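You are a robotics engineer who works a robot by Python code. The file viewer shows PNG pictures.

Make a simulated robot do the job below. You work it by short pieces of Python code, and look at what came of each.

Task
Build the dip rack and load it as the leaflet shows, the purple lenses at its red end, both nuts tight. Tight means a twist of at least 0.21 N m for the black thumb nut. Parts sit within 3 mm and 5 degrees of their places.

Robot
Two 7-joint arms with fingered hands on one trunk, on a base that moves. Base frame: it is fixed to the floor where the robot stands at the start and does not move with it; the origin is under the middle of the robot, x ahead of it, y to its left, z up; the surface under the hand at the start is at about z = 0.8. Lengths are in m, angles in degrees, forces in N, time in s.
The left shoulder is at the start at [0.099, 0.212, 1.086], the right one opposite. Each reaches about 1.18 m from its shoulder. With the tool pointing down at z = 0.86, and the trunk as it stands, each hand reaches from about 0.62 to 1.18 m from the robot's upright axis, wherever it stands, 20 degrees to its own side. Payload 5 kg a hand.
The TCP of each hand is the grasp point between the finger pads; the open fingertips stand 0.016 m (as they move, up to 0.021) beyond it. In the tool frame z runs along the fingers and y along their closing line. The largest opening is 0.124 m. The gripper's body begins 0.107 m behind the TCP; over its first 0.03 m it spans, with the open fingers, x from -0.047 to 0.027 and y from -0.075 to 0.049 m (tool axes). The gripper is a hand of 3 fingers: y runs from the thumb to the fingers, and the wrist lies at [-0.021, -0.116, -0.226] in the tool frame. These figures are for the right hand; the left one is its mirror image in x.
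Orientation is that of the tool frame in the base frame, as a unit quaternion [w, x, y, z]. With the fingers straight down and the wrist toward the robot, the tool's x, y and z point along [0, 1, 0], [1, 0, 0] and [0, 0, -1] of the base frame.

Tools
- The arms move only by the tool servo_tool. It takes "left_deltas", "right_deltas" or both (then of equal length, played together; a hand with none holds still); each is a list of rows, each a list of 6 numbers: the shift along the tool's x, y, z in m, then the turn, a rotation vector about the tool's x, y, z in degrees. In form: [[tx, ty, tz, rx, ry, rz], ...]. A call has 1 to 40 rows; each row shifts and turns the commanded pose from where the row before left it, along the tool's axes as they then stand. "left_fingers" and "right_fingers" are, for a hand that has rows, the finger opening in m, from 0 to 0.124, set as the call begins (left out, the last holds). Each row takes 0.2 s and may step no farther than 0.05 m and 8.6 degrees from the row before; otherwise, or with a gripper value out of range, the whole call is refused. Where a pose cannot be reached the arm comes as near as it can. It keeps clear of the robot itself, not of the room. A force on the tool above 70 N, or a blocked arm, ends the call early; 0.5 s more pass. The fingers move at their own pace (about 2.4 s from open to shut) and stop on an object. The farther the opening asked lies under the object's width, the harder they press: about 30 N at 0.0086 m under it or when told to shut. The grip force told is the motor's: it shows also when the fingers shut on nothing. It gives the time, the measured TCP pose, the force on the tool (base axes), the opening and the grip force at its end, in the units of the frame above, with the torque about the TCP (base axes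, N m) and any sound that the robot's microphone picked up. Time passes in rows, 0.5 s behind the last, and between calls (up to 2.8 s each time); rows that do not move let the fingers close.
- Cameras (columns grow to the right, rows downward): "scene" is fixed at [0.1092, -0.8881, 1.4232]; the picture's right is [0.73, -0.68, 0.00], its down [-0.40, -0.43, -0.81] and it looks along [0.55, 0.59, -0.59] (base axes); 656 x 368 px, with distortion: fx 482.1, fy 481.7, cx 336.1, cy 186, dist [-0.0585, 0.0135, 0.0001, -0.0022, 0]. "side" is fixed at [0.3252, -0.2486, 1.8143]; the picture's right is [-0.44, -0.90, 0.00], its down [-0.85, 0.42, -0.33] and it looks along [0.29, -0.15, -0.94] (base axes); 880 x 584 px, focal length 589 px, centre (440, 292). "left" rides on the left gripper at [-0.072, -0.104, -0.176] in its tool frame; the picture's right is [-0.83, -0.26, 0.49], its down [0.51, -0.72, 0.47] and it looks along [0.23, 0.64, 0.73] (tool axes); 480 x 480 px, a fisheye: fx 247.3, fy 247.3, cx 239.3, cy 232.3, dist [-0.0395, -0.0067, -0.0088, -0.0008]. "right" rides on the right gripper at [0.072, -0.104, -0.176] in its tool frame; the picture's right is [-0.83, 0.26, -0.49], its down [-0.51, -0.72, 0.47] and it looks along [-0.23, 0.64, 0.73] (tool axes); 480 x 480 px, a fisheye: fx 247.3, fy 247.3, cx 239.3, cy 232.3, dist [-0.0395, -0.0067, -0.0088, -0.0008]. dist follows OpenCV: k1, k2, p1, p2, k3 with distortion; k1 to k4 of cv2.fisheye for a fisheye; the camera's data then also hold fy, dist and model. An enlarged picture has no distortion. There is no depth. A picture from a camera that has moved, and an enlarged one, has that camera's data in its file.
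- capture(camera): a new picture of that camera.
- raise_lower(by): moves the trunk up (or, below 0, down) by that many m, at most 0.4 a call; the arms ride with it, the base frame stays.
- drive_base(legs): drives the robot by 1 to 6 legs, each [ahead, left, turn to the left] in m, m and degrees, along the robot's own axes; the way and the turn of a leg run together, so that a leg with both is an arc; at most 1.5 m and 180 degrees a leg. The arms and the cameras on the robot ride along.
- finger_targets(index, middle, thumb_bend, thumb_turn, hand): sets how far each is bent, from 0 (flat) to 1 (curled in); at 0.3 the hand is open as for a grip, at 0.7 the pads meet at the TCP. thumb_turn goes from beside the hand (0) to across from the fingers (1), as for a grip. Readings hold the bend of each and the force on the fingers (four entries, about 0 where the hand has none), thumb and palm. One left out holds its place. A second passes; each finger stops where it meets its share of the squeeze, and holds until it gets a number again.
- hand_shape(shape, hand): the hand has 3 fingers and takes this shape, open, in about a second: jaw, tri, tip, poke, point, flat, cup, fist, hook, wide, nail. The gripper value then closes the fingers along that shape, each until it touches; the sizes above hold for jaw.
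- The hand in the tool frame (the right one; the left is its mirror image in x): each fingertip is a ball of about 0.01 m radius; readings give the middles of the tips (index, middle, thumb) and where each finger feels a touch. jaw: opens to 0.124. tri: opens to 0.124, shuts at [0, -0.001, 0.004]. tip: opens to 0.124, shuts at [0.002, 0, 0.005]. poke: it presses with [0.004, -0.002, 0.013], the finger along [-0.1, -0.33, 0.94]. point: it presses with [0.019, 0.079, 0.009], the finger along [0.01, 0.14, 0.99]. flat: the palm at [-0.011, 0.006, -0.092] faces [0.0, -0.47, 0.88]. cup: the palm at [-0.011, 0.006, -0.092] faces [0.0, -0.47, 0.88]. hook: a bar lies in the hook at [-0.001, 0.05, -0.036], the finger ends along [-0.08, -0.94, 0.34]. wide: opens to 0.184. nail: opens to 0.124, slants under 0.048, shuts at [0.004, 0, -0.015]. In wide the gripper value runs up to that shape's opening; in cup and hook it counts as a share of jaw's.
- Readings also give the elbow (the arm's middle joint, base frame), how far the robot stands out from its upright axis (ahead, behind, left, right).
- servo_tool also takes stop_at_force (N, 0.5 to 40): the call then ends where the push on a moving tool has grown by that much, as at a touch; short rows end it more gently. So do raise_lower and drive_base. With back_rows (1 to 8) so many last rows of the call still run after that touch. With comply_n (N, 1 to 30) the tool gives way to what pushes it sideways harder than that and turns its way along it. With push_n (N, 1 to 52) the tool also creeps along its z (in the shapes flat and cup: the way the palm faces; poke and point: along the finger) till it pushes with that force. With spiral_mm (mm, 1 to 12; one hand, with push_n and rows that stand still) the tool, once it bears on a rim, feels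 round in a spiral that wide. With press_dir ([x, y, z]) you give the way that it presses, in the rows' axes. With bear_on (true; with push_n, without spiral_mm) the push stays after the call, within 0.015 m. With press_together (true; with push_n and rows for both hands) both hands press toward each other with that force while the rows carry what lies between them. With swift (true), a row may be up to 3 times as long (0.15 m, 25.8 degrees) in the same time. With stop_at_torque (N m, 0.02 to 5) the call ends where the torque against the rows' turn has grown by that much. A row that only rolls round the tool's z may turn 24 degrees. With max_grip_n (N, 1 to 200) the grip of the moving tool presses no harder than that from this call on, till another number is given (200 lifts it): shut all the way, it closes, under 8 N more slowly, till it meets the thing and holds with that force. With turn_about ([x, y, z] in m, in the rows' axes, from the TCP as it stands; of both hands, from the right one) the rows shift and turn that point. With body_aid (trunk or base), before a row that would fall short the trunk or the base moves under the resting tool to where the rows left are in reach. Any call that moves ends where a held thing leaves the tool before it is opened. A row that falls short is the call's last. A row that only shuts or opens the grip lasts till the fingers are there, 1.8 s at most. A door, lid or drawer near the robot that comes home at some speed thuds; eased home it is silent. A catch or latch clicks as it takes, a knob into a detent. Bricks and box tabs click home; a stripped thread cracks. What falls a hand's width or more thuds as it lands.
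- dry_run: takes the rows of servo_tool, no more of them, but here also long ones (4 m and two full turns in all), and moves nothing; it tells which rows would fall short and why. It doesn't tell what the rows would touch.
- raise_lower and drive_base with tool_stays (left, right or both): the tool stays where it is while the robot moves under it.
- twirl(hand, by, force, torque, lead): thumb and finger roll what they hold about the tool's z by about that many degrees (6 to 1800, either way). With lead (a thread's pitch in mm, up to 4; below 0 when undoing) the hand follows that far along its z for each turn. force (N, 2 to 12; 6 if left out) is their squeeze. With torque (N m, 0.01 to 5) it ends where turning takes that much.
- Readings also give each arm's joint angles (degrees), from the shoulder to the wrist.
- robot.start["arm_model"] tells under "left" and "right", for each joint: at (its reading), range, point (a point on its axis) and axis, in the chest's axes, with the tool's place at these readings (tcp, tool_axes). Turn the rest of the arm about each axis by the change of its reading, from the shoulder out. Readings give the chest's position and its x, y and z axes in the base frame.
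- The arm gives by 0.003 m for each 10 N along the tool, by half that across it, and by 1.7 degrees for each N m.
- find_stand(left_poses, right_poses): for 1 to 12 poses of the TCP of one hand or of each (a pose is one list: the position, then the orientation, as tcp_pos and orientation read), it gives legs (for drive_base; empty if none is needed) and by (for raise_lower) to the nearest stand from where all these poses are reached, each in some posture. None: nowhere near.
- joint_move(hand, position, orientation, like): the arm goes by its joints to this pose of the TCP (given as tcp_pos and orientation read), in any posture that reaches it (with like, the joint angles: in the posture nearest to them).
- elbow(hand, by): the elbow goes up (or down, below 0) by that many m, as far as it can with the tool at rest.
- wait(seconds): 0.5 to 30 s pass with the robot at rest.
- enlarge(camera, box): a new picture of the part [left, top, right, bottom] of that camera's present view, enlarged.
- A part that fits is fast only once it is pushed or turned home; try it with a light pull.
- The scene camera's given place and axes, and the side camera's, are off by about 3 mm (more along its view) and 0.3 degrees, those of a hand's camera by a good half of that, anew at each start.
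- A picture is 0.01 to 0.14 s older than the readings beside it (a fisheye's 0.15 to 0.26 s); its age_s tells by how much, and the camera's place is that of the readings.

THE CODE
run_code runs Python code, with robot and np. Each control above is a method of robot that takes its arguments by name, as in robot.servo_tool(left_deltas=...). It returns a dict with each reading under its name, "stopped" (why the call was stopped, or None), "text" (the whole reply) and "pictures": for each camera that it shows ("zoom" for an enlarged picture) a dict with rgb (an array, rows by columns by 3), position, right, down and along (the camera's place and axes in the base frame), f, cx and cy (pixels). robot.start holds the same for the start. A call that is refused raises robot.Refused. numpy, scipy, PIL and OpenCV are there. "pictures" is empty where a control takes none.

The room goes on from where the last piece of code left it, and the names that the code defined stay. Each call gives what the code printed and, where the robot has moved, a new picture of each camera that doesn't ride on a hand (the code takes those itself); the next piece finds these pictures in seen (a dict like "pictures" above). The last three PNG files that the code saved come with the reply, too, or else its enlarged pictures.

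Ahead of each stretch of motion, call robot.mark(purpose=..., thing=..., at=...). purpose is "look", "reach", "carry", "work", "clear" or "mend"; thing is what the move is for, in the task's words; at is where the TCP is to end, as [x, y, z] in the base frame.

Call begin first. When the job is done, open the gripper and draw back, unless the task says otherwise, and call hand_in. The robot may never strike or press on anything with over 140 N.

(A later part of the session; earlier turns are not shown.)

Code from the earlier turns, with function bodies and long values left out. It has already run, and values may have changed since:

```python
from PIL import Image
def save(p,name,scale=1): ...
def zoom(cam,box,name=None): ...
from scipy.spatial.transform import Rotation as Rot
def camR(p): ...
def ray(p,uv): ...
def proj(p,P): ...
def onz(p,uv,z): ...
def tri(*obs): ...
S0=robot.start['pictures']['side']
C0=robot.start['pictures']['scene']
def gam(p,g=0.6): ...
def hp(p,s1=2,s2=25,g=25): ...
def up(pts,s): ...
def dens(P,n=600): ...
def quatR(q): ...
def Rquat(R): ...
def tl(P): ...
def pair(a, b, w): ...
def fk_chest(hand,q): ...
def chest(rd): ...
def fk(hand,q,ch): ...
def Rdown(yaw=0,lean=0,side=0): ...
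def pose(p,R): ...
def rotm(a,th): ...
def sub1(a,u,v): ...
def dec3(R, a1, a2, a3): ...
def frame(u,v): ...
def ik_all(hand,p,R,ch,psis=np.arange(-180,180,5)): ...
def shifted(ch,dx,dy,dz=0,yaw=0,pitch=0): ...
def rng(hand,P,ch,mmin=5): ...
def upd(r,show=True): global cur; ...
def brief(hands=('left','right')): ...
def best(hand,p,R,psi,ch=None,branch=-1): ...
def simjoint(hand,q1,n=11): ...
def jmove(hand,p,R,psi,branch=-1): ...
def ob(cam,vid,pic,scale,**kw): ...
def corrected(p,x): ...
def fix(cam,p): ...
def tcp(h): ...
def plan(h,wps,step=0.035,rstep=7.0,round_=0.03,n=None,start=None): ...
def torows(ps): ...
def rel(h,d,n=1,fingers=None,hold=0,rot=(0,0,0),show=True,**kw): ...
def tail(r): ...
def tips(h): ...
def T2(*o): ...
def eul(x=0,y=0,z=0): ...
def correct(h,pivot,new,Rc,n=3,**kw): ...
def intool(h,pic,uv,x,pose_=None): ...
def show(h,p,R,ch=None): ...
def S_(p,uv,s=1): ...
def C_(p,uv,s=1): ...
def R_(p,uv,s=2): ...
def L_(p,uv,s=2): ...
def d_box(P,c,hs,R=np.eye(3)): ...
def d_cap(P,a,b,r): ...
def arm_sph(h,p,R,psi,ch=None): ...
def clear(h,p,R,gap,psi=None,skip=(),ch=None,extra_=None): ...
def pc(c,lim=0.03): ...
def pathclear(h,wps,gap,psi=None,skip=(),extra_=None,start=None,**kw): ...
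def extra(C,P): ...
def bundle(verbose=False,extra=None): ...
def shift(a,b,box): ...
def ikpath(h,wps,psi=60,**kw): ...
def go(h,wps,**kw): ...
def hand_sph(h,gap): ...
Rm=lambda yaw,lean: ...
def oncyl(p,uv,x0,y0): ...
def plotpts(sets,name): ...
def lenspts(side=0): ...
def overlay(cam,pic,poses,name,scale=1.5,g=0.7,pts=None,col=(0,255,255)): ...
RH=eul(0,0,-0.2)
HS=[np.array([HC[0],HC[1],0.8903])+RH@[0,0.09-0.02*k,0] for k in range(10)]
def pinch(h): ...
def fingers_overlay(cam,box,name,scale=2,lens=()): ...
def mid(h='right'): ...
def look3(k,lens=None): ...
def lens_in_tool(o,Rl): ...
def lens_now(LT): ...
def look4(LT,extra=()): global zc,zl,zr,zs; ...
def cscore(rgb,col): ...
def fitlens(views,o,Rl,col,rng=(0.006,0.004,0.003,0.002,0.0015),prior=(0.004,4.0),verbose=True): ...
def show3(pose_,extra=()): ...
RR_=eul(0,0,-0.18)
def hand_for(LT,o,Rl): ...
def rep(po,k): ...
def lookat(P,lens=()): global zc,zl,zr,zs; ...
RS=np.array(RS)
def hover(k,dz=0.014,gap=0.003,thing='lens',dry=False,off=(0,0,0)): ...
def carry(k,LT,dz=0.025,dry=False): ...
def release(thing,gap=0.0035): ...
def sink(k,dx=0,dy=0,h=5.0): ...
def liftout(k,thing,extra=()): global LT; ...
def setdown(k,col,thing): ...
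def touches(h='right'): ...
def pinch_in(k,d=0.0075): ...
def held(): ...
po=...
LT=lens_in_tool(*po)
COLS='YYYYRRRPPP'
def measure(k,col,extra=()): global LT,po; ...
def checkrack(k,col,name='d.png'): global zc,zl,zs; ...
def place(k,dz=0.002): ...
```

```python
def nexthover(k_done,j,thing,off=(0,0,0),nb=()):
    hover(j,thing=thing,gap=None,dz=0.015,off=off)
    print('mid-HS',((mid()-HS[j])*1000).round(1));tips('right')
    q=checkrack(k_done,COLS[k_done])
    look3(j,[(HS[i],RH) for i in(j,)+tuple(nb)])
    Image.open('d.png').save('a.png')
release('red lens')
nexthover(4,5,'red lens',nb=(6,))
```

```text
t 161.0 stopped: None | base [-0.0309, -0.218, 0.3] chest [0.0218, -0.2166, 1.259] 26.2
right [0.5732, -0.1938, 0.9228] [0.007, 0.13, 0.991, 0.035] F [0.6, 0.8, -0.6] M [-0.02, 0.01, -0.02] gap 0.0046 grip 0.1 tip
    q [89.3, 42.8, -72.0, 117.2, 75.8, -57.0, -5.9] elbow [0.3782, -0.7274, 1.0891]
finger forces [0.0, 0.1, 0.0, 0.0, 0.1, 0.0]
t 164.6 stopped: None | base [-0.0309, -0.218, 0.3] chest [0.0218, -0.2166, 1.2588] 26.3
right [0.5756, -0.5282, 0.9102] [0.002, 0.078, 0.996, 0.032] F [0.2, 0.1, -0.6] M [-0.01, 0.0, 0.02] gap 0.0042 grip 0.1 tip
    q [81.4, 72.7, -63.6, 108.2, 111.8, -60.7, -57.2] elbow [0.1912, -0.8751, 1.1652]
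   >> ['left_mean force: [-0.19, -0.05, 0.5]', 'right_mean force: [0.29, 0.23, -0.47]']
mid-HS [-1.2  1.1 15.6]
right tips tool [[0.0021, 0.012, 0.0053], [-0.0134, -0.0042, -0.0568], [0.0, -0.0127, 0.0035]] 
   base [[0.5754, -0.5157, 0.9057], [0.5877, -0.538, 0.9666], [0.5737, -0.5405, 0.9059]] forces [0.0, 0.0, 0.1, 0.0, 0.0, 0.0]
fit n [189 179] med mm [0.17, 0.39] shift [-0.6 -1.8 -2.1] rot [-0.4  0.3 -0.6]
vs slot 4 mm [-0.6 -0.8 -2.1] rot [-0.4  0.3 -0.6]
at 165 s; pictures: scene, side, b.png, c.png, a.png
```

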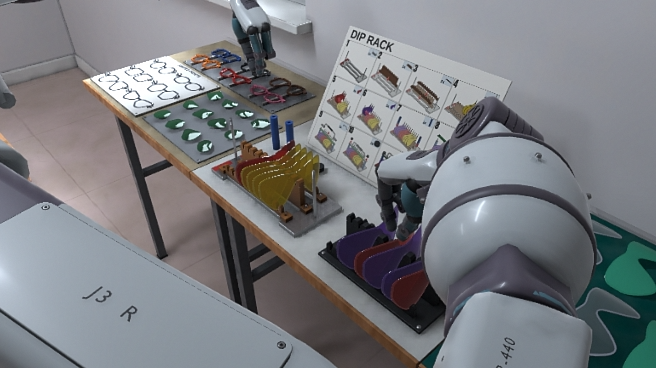

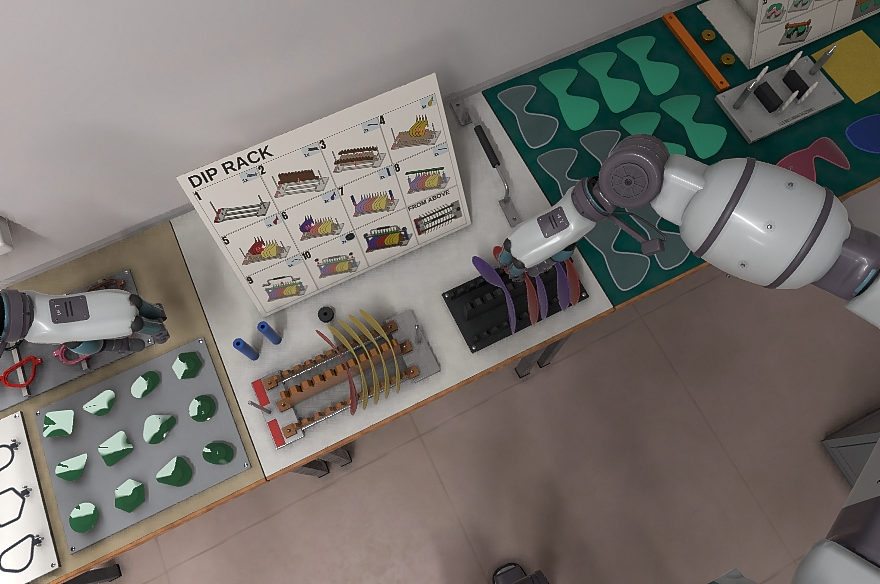

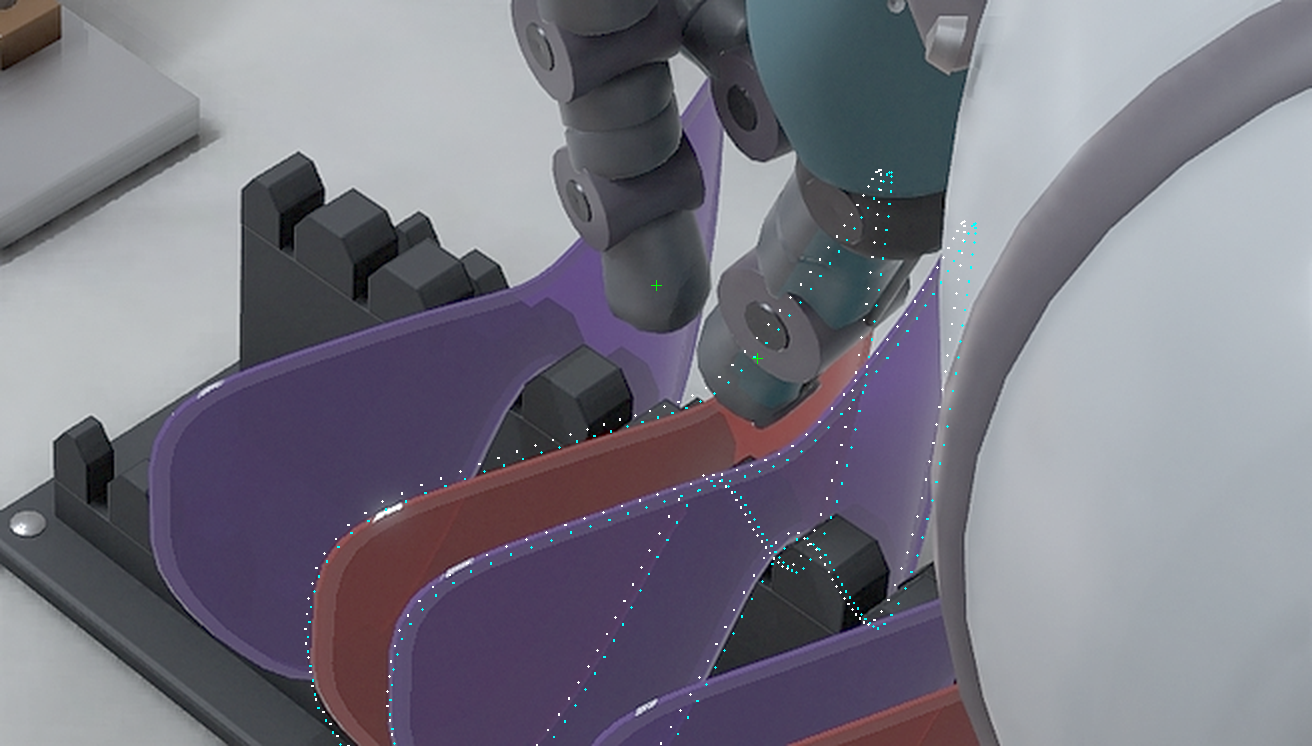

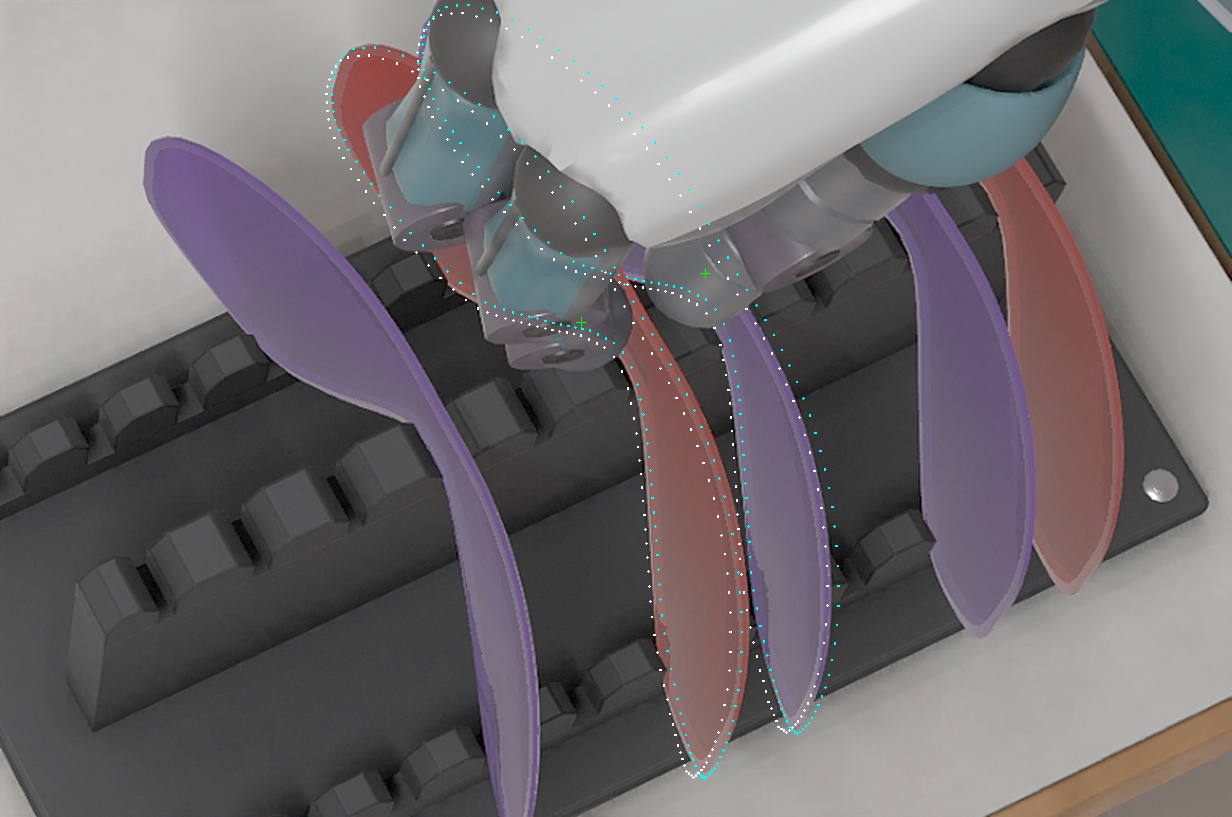

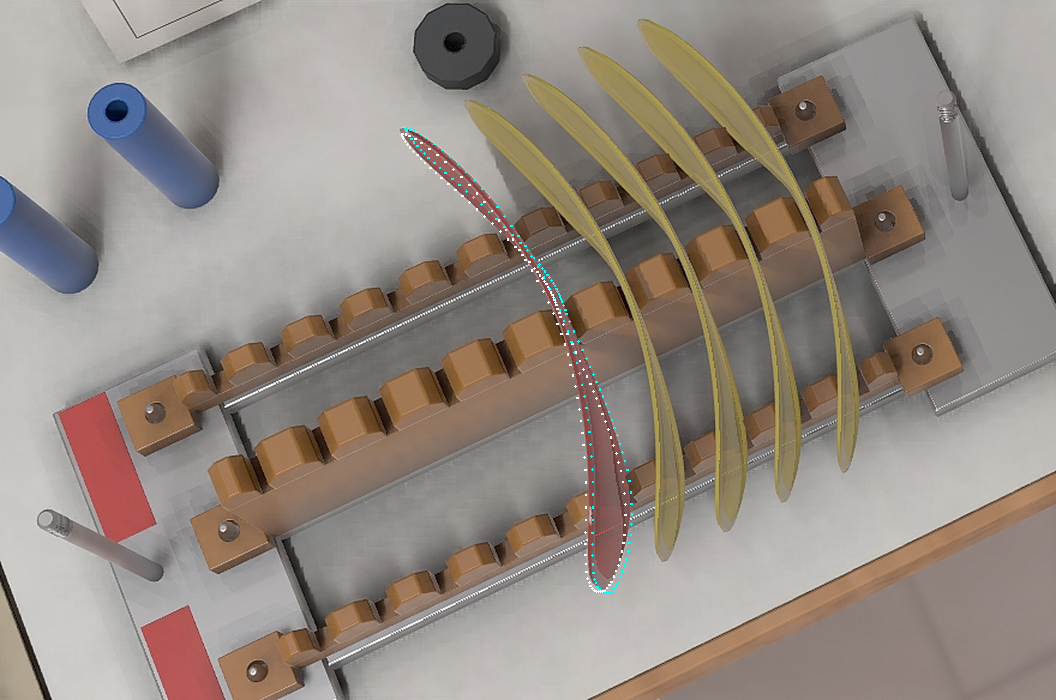

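```python
u,v=proj(C0,RS[2]+[0,0.008,-0.03])[0];zc=zoom('scene',[int(u-55),int(v-35),int(u+55),int(v+35)])
overlay('scene',zc,[(RS[j],RR_) for j in range(5)],'a.png',2,0.6)
overlay('left',zl,[(RS[j],RR_) for j in range(5)],'b.png',2.2,0.6)
```

```text
at 165 s; pictures: a.png, b.png
```

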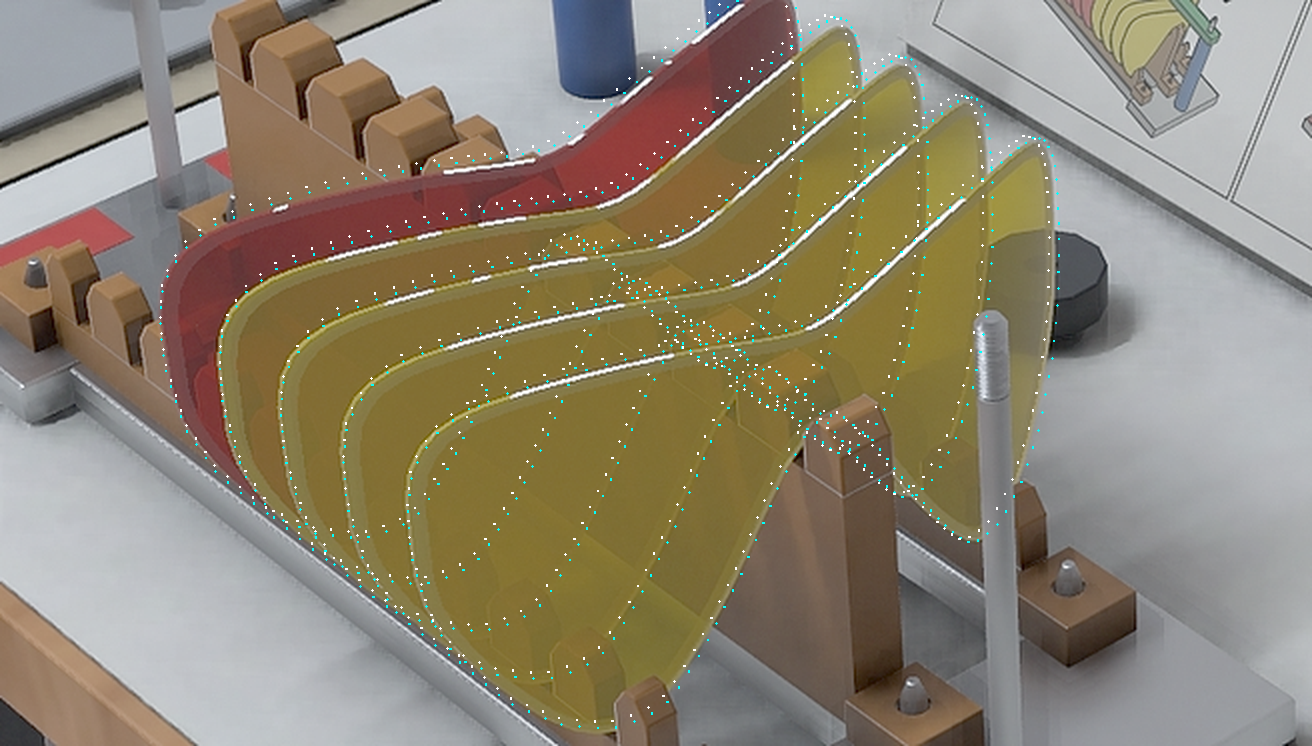

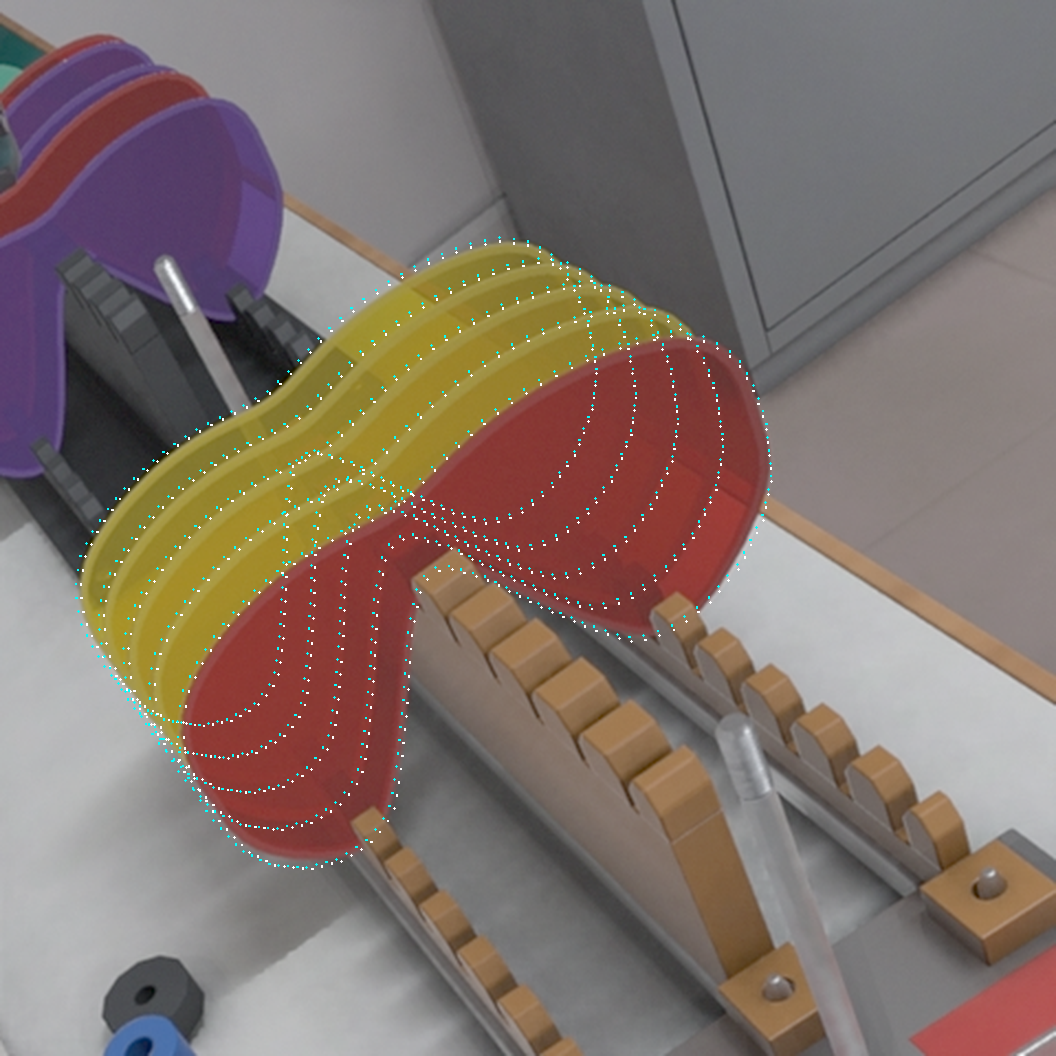

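```python
sink(5,0.001,-0.0012,h=5.0)
pinch_in(5,0.0055)
```

```text
t 165.9 stopped: None | base [-0.0308, -0.2179, 0.3] chest [0.022, -0.2166, 1.2588] 26.3
right [0.5777, -0.5283, 0.9014] [0.002, 0.078, 0.996, 0.032] F [0.2, -0.1, 1.0] M [-0.01, 0.01, 0.0] gap 0.0039 grip 0.1 tip
    q [80.5, 72.4, -63.7, 107.7, 111.5, -60.1, -57.9] elbow [0.1948, -0.8763, 1.1588]
   >> ['right_touch: [-, -, [-0.0009, -0.0225, 0.0086]]']
mid-HS [0.9 1.  6.8] [0.0, 0.1, 0.0, 0.0, 0.5, 0.0]
t 167.6 stopped: None | base [-0.0308, -0.218, 0.3] chest [0.0218, -0.2165, 1.2588] 26.3
right [0.5777, -0.5301, 0.8972] [0.002, 0.078, 0.996, 0.032] F [0.7, 0.2, 3.1] M [-0.02, -0.01, -0.02] gap 0.0017 grip 1.2 tip
    q [80.2, 72.4, -63.8, 107.6, 111.4, -59.8, -58.2] elbow [0.1941, -0.8754, 1.1588]
   >> ['left_mean force: [0.01, 0.12, 0.21]', 'right_mean force: [0.39, -0.38, 3.69]', 'right_touch: [[0.0025, 0.0013, 0.006], -, [0.0002, -0.0056, 0.0054]]']
mid-HS [ 0.9 -0.8  2.6] [1.1, 0.0, 0.0, 0.0, 3.2, 0.0] [[0.0025, 0.0013, 0.006], None, [0.0002, -0.0056, 0.0054]]
at 168 s; pictures: scene, side
```

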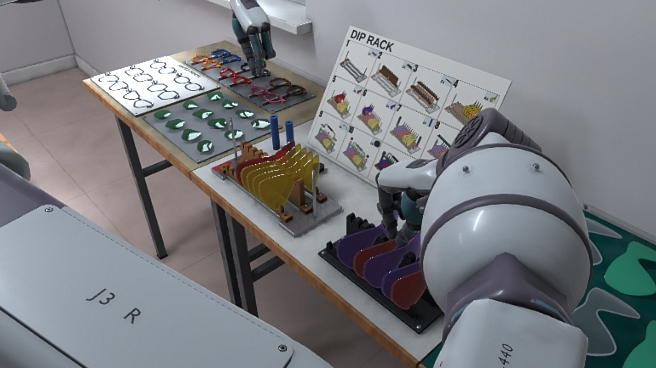

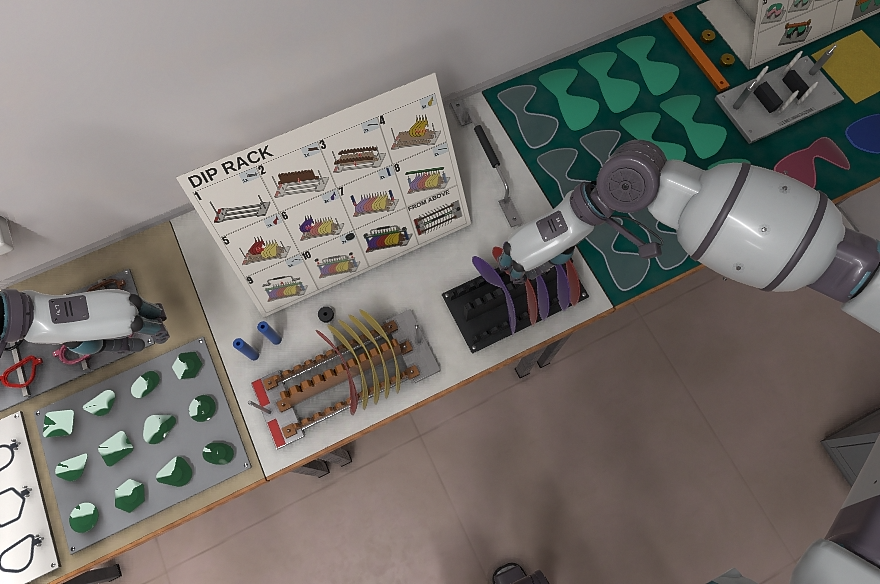

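```python
liftout(5,'red lens');held()
carry(5,LT);held()
measure(5,'R')
```

```text
t 169.4 stopped: None | base [-0.0308, -0.2179, 0.3] chest [0.022, -0.2165, 1.2588] 26.3
right [0.577, -0.5296, 0.9231] [0.002, 0.078, 0.996, 0.032] F [0.2, 0.1, -0.2] M [0.02, 0.02, 0.01] gap 0.0002 grip 9.6 tip
    q [81.5, 72.9, -62.3, 108.5, 112.0, -61.8, -56.6] elbow [0.1914, -0.8752, 1.1656]
   >> ['right_touch: [[0.0028, 0.0007, 0.006], -, [0.0021, -0.0015, 0.0063]]']
right tips tool [[0.0038, 0.0075, 0.0054], [-0.0121, -0.003, -0.071], [-0.0005, -0.0081, 0.003]] 
   base [[0.5745, -0.5213, 0.9182], [0.5878, -0.5389, 0.9937], [0.5763, -0.5375, 0.9196]] forces [7.8, 0.1, 0.1, 0.1, 8.2, 0.0]
t 173.8 stopped: None | base [-0.0308, -0.2179, 0.3] chest [0.0212, -0.2166, 1.2593] 26.3
right [0.5774, -0.1741, 0.9255] [0.002, 0.096, 0.995, 0.03] F [-0.7, 0.0, 0.0] M [-0.02, 0.03, -0.02] gap 0.0002 grip 10.0 tip
    q [90.6, 39.7, -72.4, 114.7, 78.7, -58.5, -9.5] elbow [0.3947, -0.7063, 1.0902]
   >> ['left_mean force: [-0.05, -0.28, -0.16]', 'right_mean force: [-0.16, 0.39, -0.39]', 'right_touch: [[0.003, 0.0009, 0.0069], -, [0.0027, -0.0011, 0.0069]]']
fit n [95 79 84 87] med mm [0.15, 0.16, 0.7, 0.59] shift [-0.4  0.6 -0.9] rot [-1.2  1.   1.3]
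vs slot 5 mm [ 2.6  1.6 22.4] rot [-1.3  1.1  1.2]
LT [ 2.3 -0.1  6.9]
at 174 s; pictures: scene, side, a.png, b.png, c.png
```

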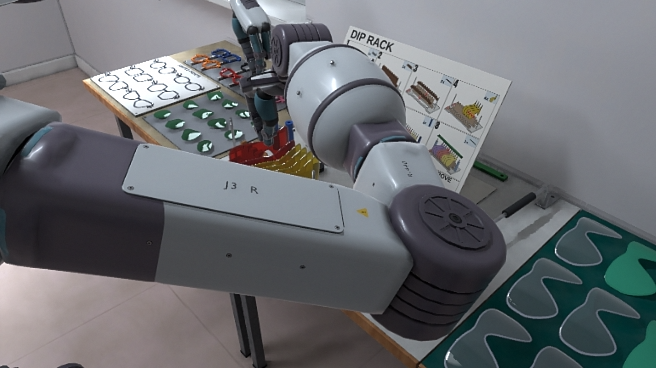

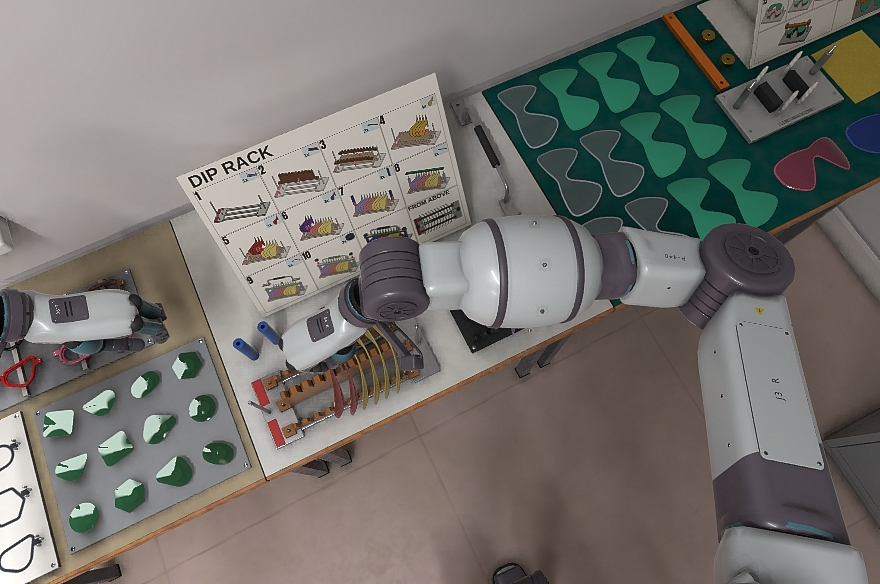

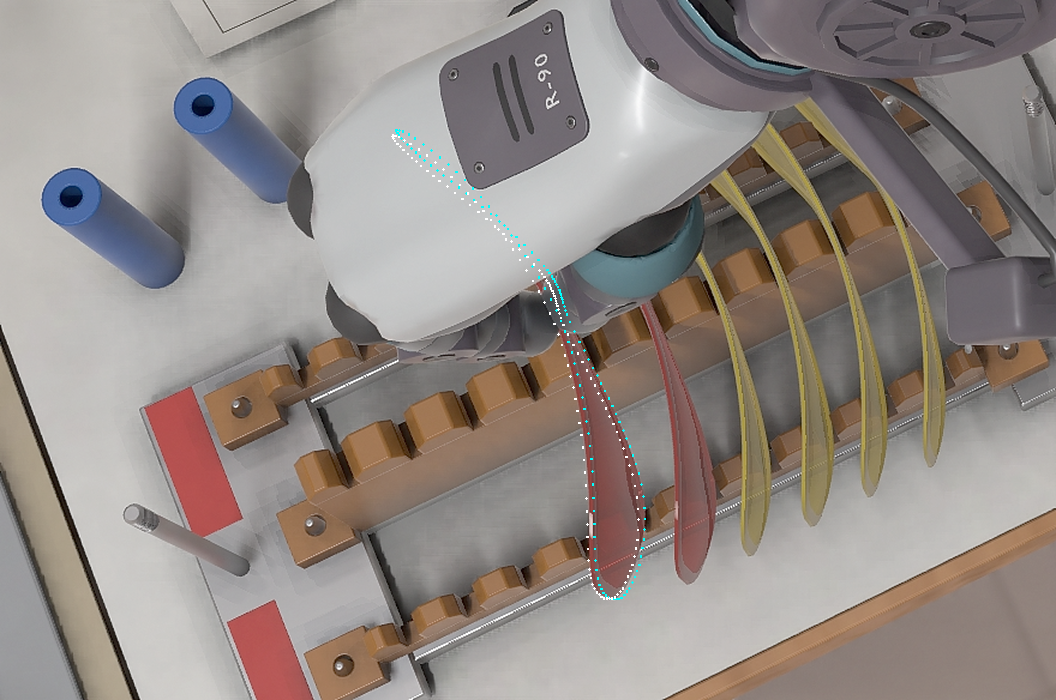

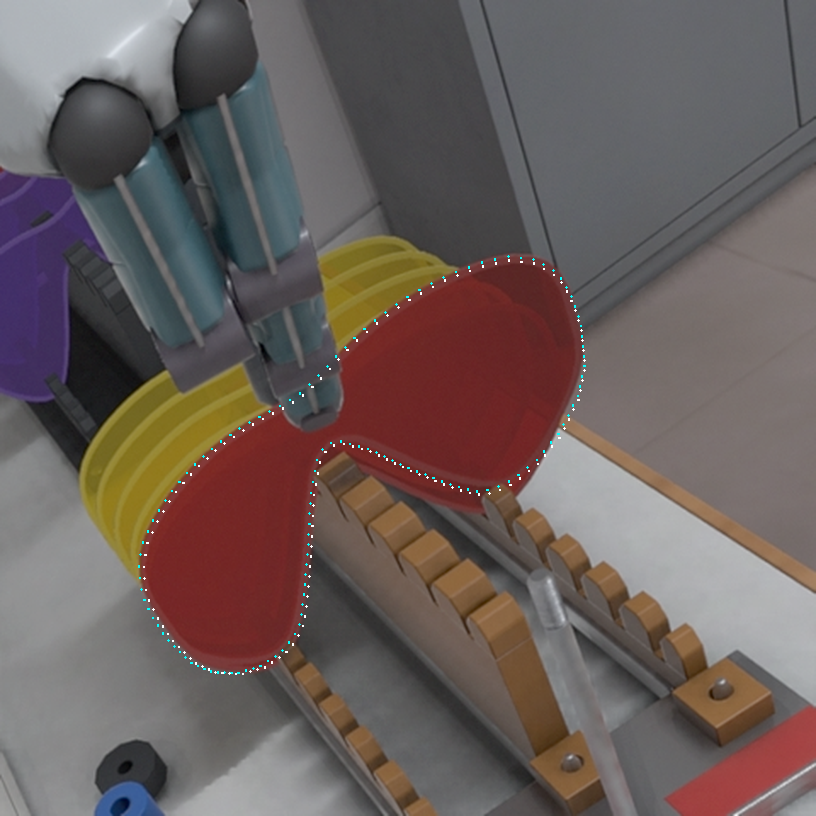

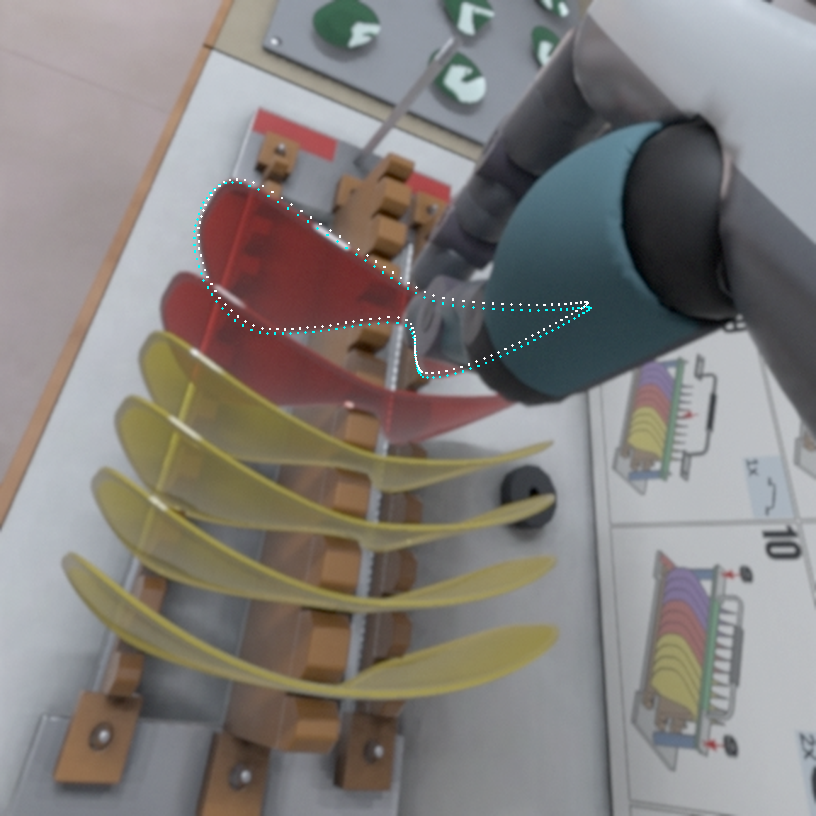

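```python
setdown(5,'R','red lens')
print(hover(9,dz=0.015,dry=True))
nexthover(5,9,'red lens',nb=(8,),off=(0,-0.001,0))
```

```text
t 175.6 stopped: None | base [-0.0308, -0.218, 0.3] chest [0.0212, -0.2166, 1.2595] 26.3
right [0.5749, -0.1768, 0.9058] [0.012, 0.108, 0.993, 0.042] F [-0.2, 0.1, -0.2] M [0.02, 0.0, 0.03] gap 0.0002 grip 9.9 tip
    q [88.7, 41.0, -73.4, 115.6, 75.6, -55.1, -8.8] elbow [0.3862, -0.7159, 1.0803]
   >> ['left_mean force: [-0.22, 0.04, 0.12]', 'right_mean force: [0.18, -0.02, -0.03]', 'right_touch: [[0.0022, 0.0015, 0.0066], -, [0.0027, -0.0018, 0.0069]]']
fit n [90 81 43 65] med mm [0.3, 0.46, 0.9, 0.31] shift [-0.1 -0.8 -0.2] rot [ 0.  -0.7 -0.6]
vs slot 5 mm [ 0.2 -1.7  2.5] rot [ 0.  -0.9 -0.8]
LT [ 2.2 -0.9  7. ]
t 177.4 stopped: None | base [-0.0309, -0.2179, 0.3] chest [0.0211, -0.2166, 1.2595] 26.3
right [0.5743, -0.1752, 0.9265] [0.012, 0.107, 0.993, 0.042] F [-0.1, 0.4, 0.1] M [-0.02, -0.01, 0.0] gap 0.0038 grip 0.0 tip
    q [89.9, 41.0, -72.4, 116.3, 76.8, -56.6, -8.0] elbow [0.3893, -0.7162, 1.0866]
finger forces [0.0, 0.0, 0.0, 0.1, 0.0, 0.1]
21 every row is in reach
right fingertips at the last pose, as now bent (base frame): [[0.574, -0.598, 0.905], [0.586, -0.62, 0.968], [0.574, -0.622, 0.905]]
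every row is in reach
right fingertips at the last pose, as now bent (base frame): [[0.574, -0.598, 0.905], [0.586, -0.62, 0.968], [0.574, -0.622, 0.905]]
t 181.7 stopped: None | base [-0.0309, -0.218, 0.3] chest [0.0209, -0.2167, 1.2593] 26.3
right [0.5764, -0.6111, 0.9095] [0.002, 0.081, 0.996, 0.029] F [0.6, 0.2, -1.1] M [0.0, 0.01, 0.0] gap 0.0037 grip 0.1 tip
    q [80.7, 77.4, -63.4, 102.5, 118.1, -63.8, -67.6] elbow [0.1606, -0.8894, 1.1819]
   >> ['left_mean force: [0.27, 0.21, 0.36]', 'right_mean force: [0.08, -0.15, -0.53]']
mid-HS [-0.1 -1.8 14.9]
right tips tool [[0.0028, 0.0123, 0.0046], [-0.0126, -0.0048, -0.0571], [-0.0002, -0.0133, 0.0043]] 
   base [[0.5757, -0.5983, 0.9056], [0.5876, -0.6211, 0.9662], [0.5745, -0.624, 0.9044]] forces [0.0, 0.0, 0.0, 0.0, 0.0, 0.0]
fit n [189  95] med mm [0.19, 0.41] shift [ 1.  -2.   1.1] rot [-0.1  0.   0.2]
vs slot 5 mm [ 1.  -1.   1.1] rot [-0.1  0.   0.2]
at 182 s; pictures: scene, side, b.png, c.png, a.png
```

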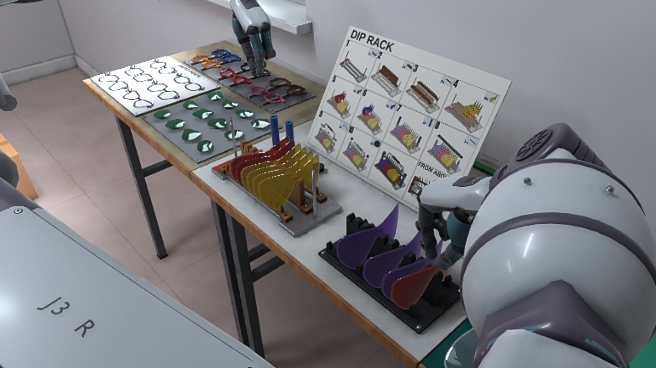

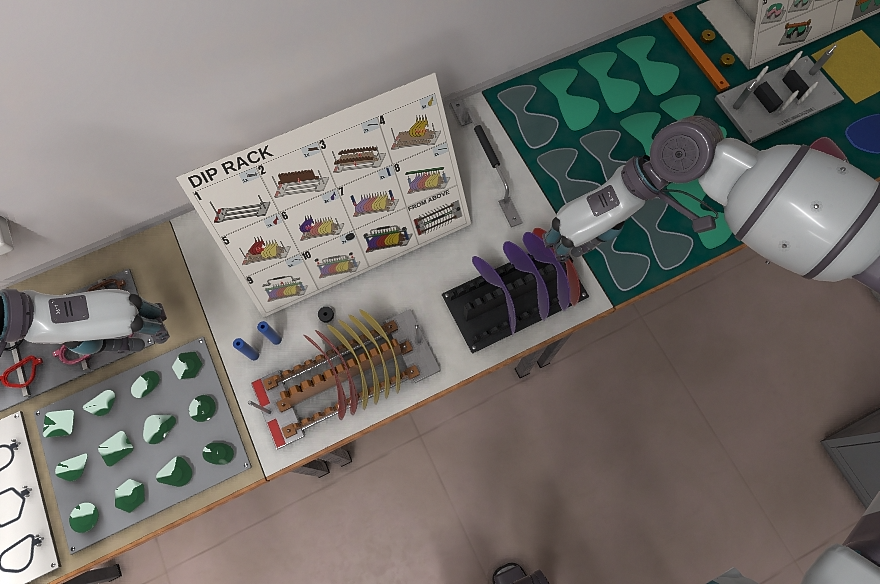

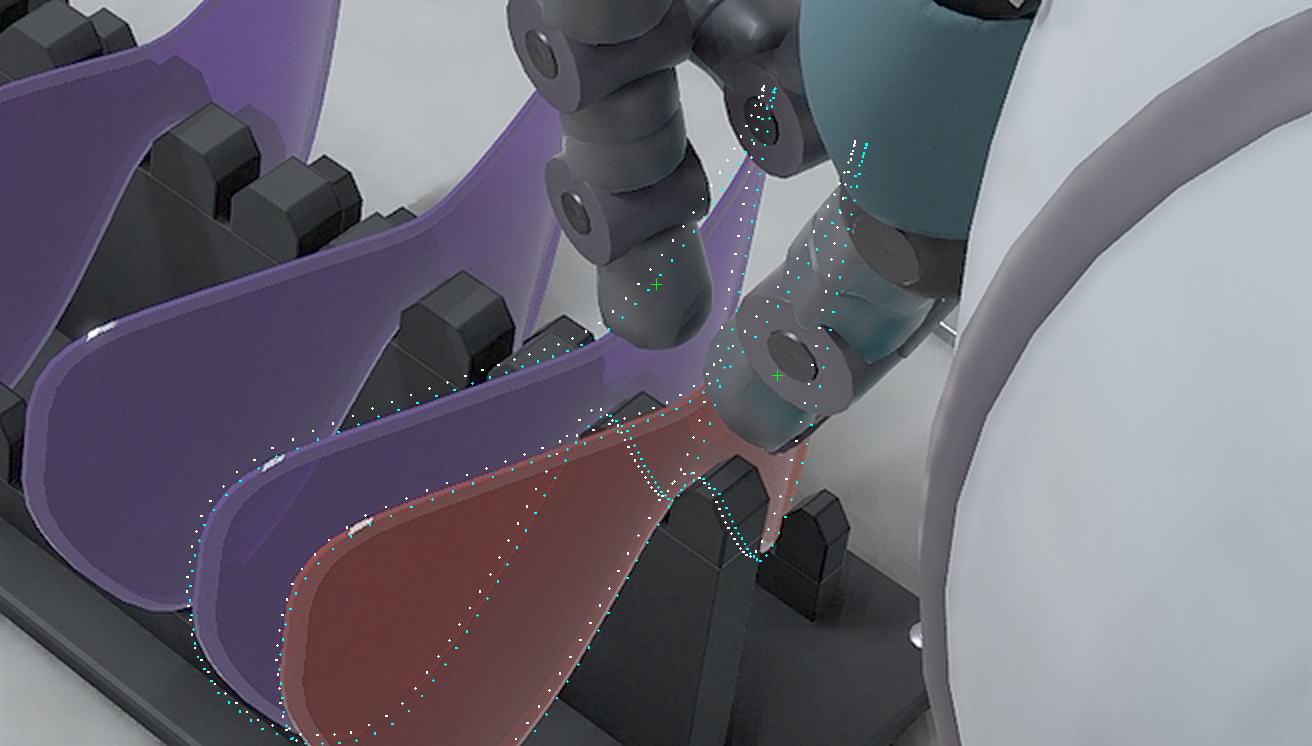

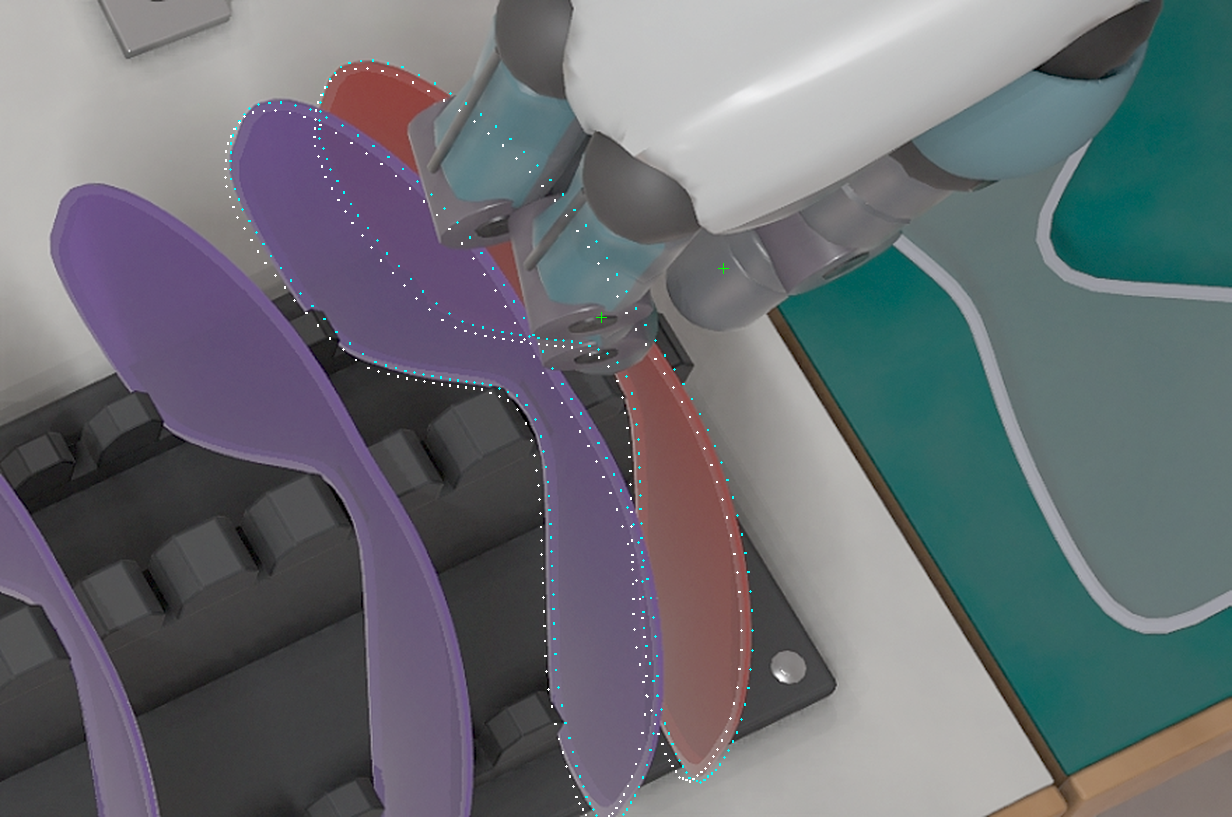

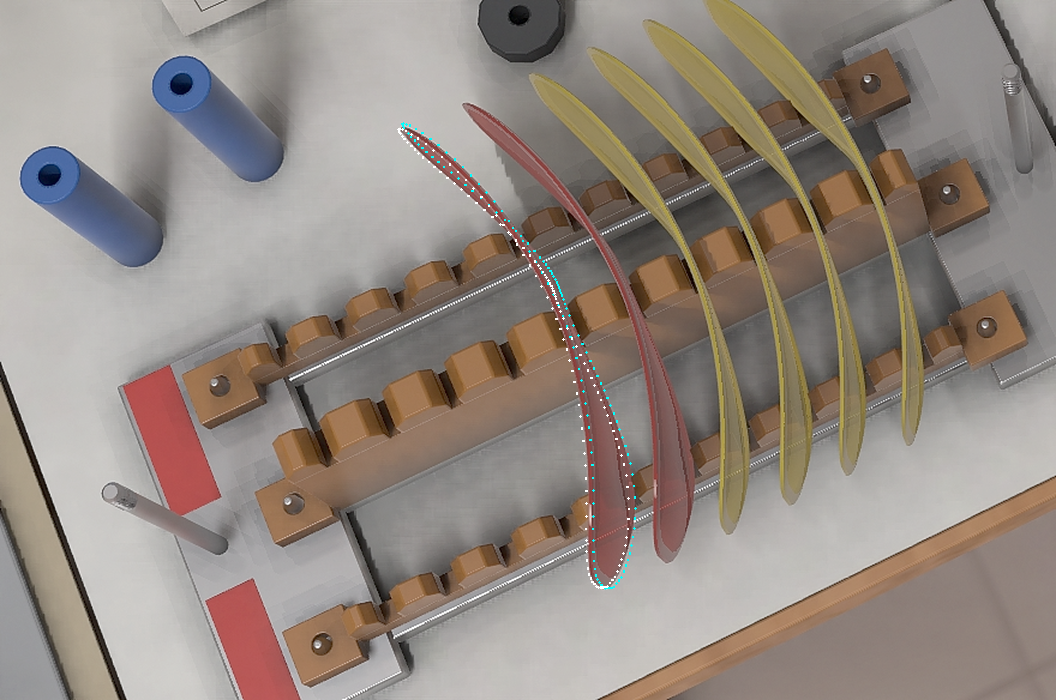

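```python
sink(9,0.0005,-0.0008,h=5.5)
pinch_in(9,0.0052)
assert (mid()-HS[9])[2]<0.004
liftout(6,'red lens');held()
carry(6,LT);held()
measure(6,'R')
```

```text
t 182.9 stopped: None | base [-0.0308, -0.218, 0.3] chest [0.0211, -0.2167, 1.2593] 26.3
right [0.5765, -0.6108, 0.9002] [0.003, 0.081, 0.996, 0.029] F [0.3, 0.2, 1.1] M [0.02, -0.03, -0.04] gap 0.0037 grip 0.1 tip
    q [80.0, 77.0, -63.6, 102.1, 117.9, -63.3, -68.2] elbow [0.1637, -0.8876, 1.1794]
   >> ['right_touch: [[0.0071, 0.0205, 0.0102], -, -]']
mid-HS [-0.  -1.5  5.6] [1.1, 0.0, 0.0, 0.0, 0.0, 0.0]
t 184.6 stopped: None | base [-0.0308, -0.218, 0.3] chest [0.0211, -0.2165, 1.2593] 26.3
right [0.5764, -0.6103, 0.8954] [0.003, 0.081, 0.996, 0.029] F [0.9, -0.6, 1.2] M [0.0, 0.01, 0.0] gap 0.0 grip 0.8 tip
    q [79.5, 77.0, -63.6, 102.0, 117.8, -62.9, -68.6] elbow [0.164, -0.8877, 1.1799]
   >> ['left_mean force: [-0.06, 0.12, -0.2]', 'right_mean force: [0.45, -0.1, 1.88]', 'right_touch: [[0.0015, 0.001, 0.005], -, [0.0019, -0.0004, 0.0039]]']
mid-HS [-0.1 -1.   0.8] [1.4, 0.0, 0.0, 0.1, 1.2, 0.0] [[0.0015, 0.001, 0.005], None, [0.0019, -0.0004, 0.0039]]
t 186.4 stopped: None | base [-0.0308, -0.2179, 0.3] chest [0.021, -0.2165, 1.2593] 26.3
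right [0.5746, -0.6113, 0.9236] [0.004, 0.081, 0.996, 0.028] F [0.2, 0.7, -0.2] M [-0.04, 0.01, -0.01] gap 0.0 grip 10.2 tip
    q [80.8, 77.6, -62.1, 102.9, 118.1, -65.0, -66.8] elbow [0.1619, -0.8908, 1.1857]
   >> ['right_touch: [[0.0015, 0.0015, 0.0054], -, [0.0018, -0.0006, 0.0044]]']
right tips tool [[0.0046, 0.0084, 0.0051], [-0.0123, -0.0029, -0.0702], [0.0004, -0.0094, 0.0028]] 
   base [[0.5715, -0.602, 0.919], [0.5854, -0.62, 0.9936], [0.5727, -0.6203, 0.9203]] forces [8.5, 0.0, 0.1, 0.0, 8.6, 0.0]
t 191.3 stopped: None | base [-0.0308, -0.2179, 0.3] chest [0.0212, -0.2166, 1.2596] 26.3
right [0.5727, -0.1538, 0.9288] [0.001, 0.094, 0.995, 0.032] F [-0.2, 0.6, -0.1] M [-0.01, 0.02, 0.01] gap 0.0 grip 10.2 tip
    q [91.9, 37.9, -73.9, 114.4, 78.0, -57.8, -7.7] elbow [0.4088, -0.6928, 1.0958]
   >> ['left_mean force: [-0.23, -0.35, -0.15]', 'right_mean force: [0.44, 0.24, -0.08]', 'right_touch: [[0.002, 0.0012, 0.0051], -, [0.002, -0.0009, 0.004]]']
fit n [102  42  86  92] med mm [0.46, 0.55, 0.58, 0.44] shift [3.4 0.5 1.4] rot [1.2 1.1 0.3]
vs slot 6 mm [ 1.6  1.9 28. ] rot [1.5 1.3 0.5]
LT [-1.4  0.7  4.6]
at 191 s; pictures: scene, side, a.png, b.png, c.png
```

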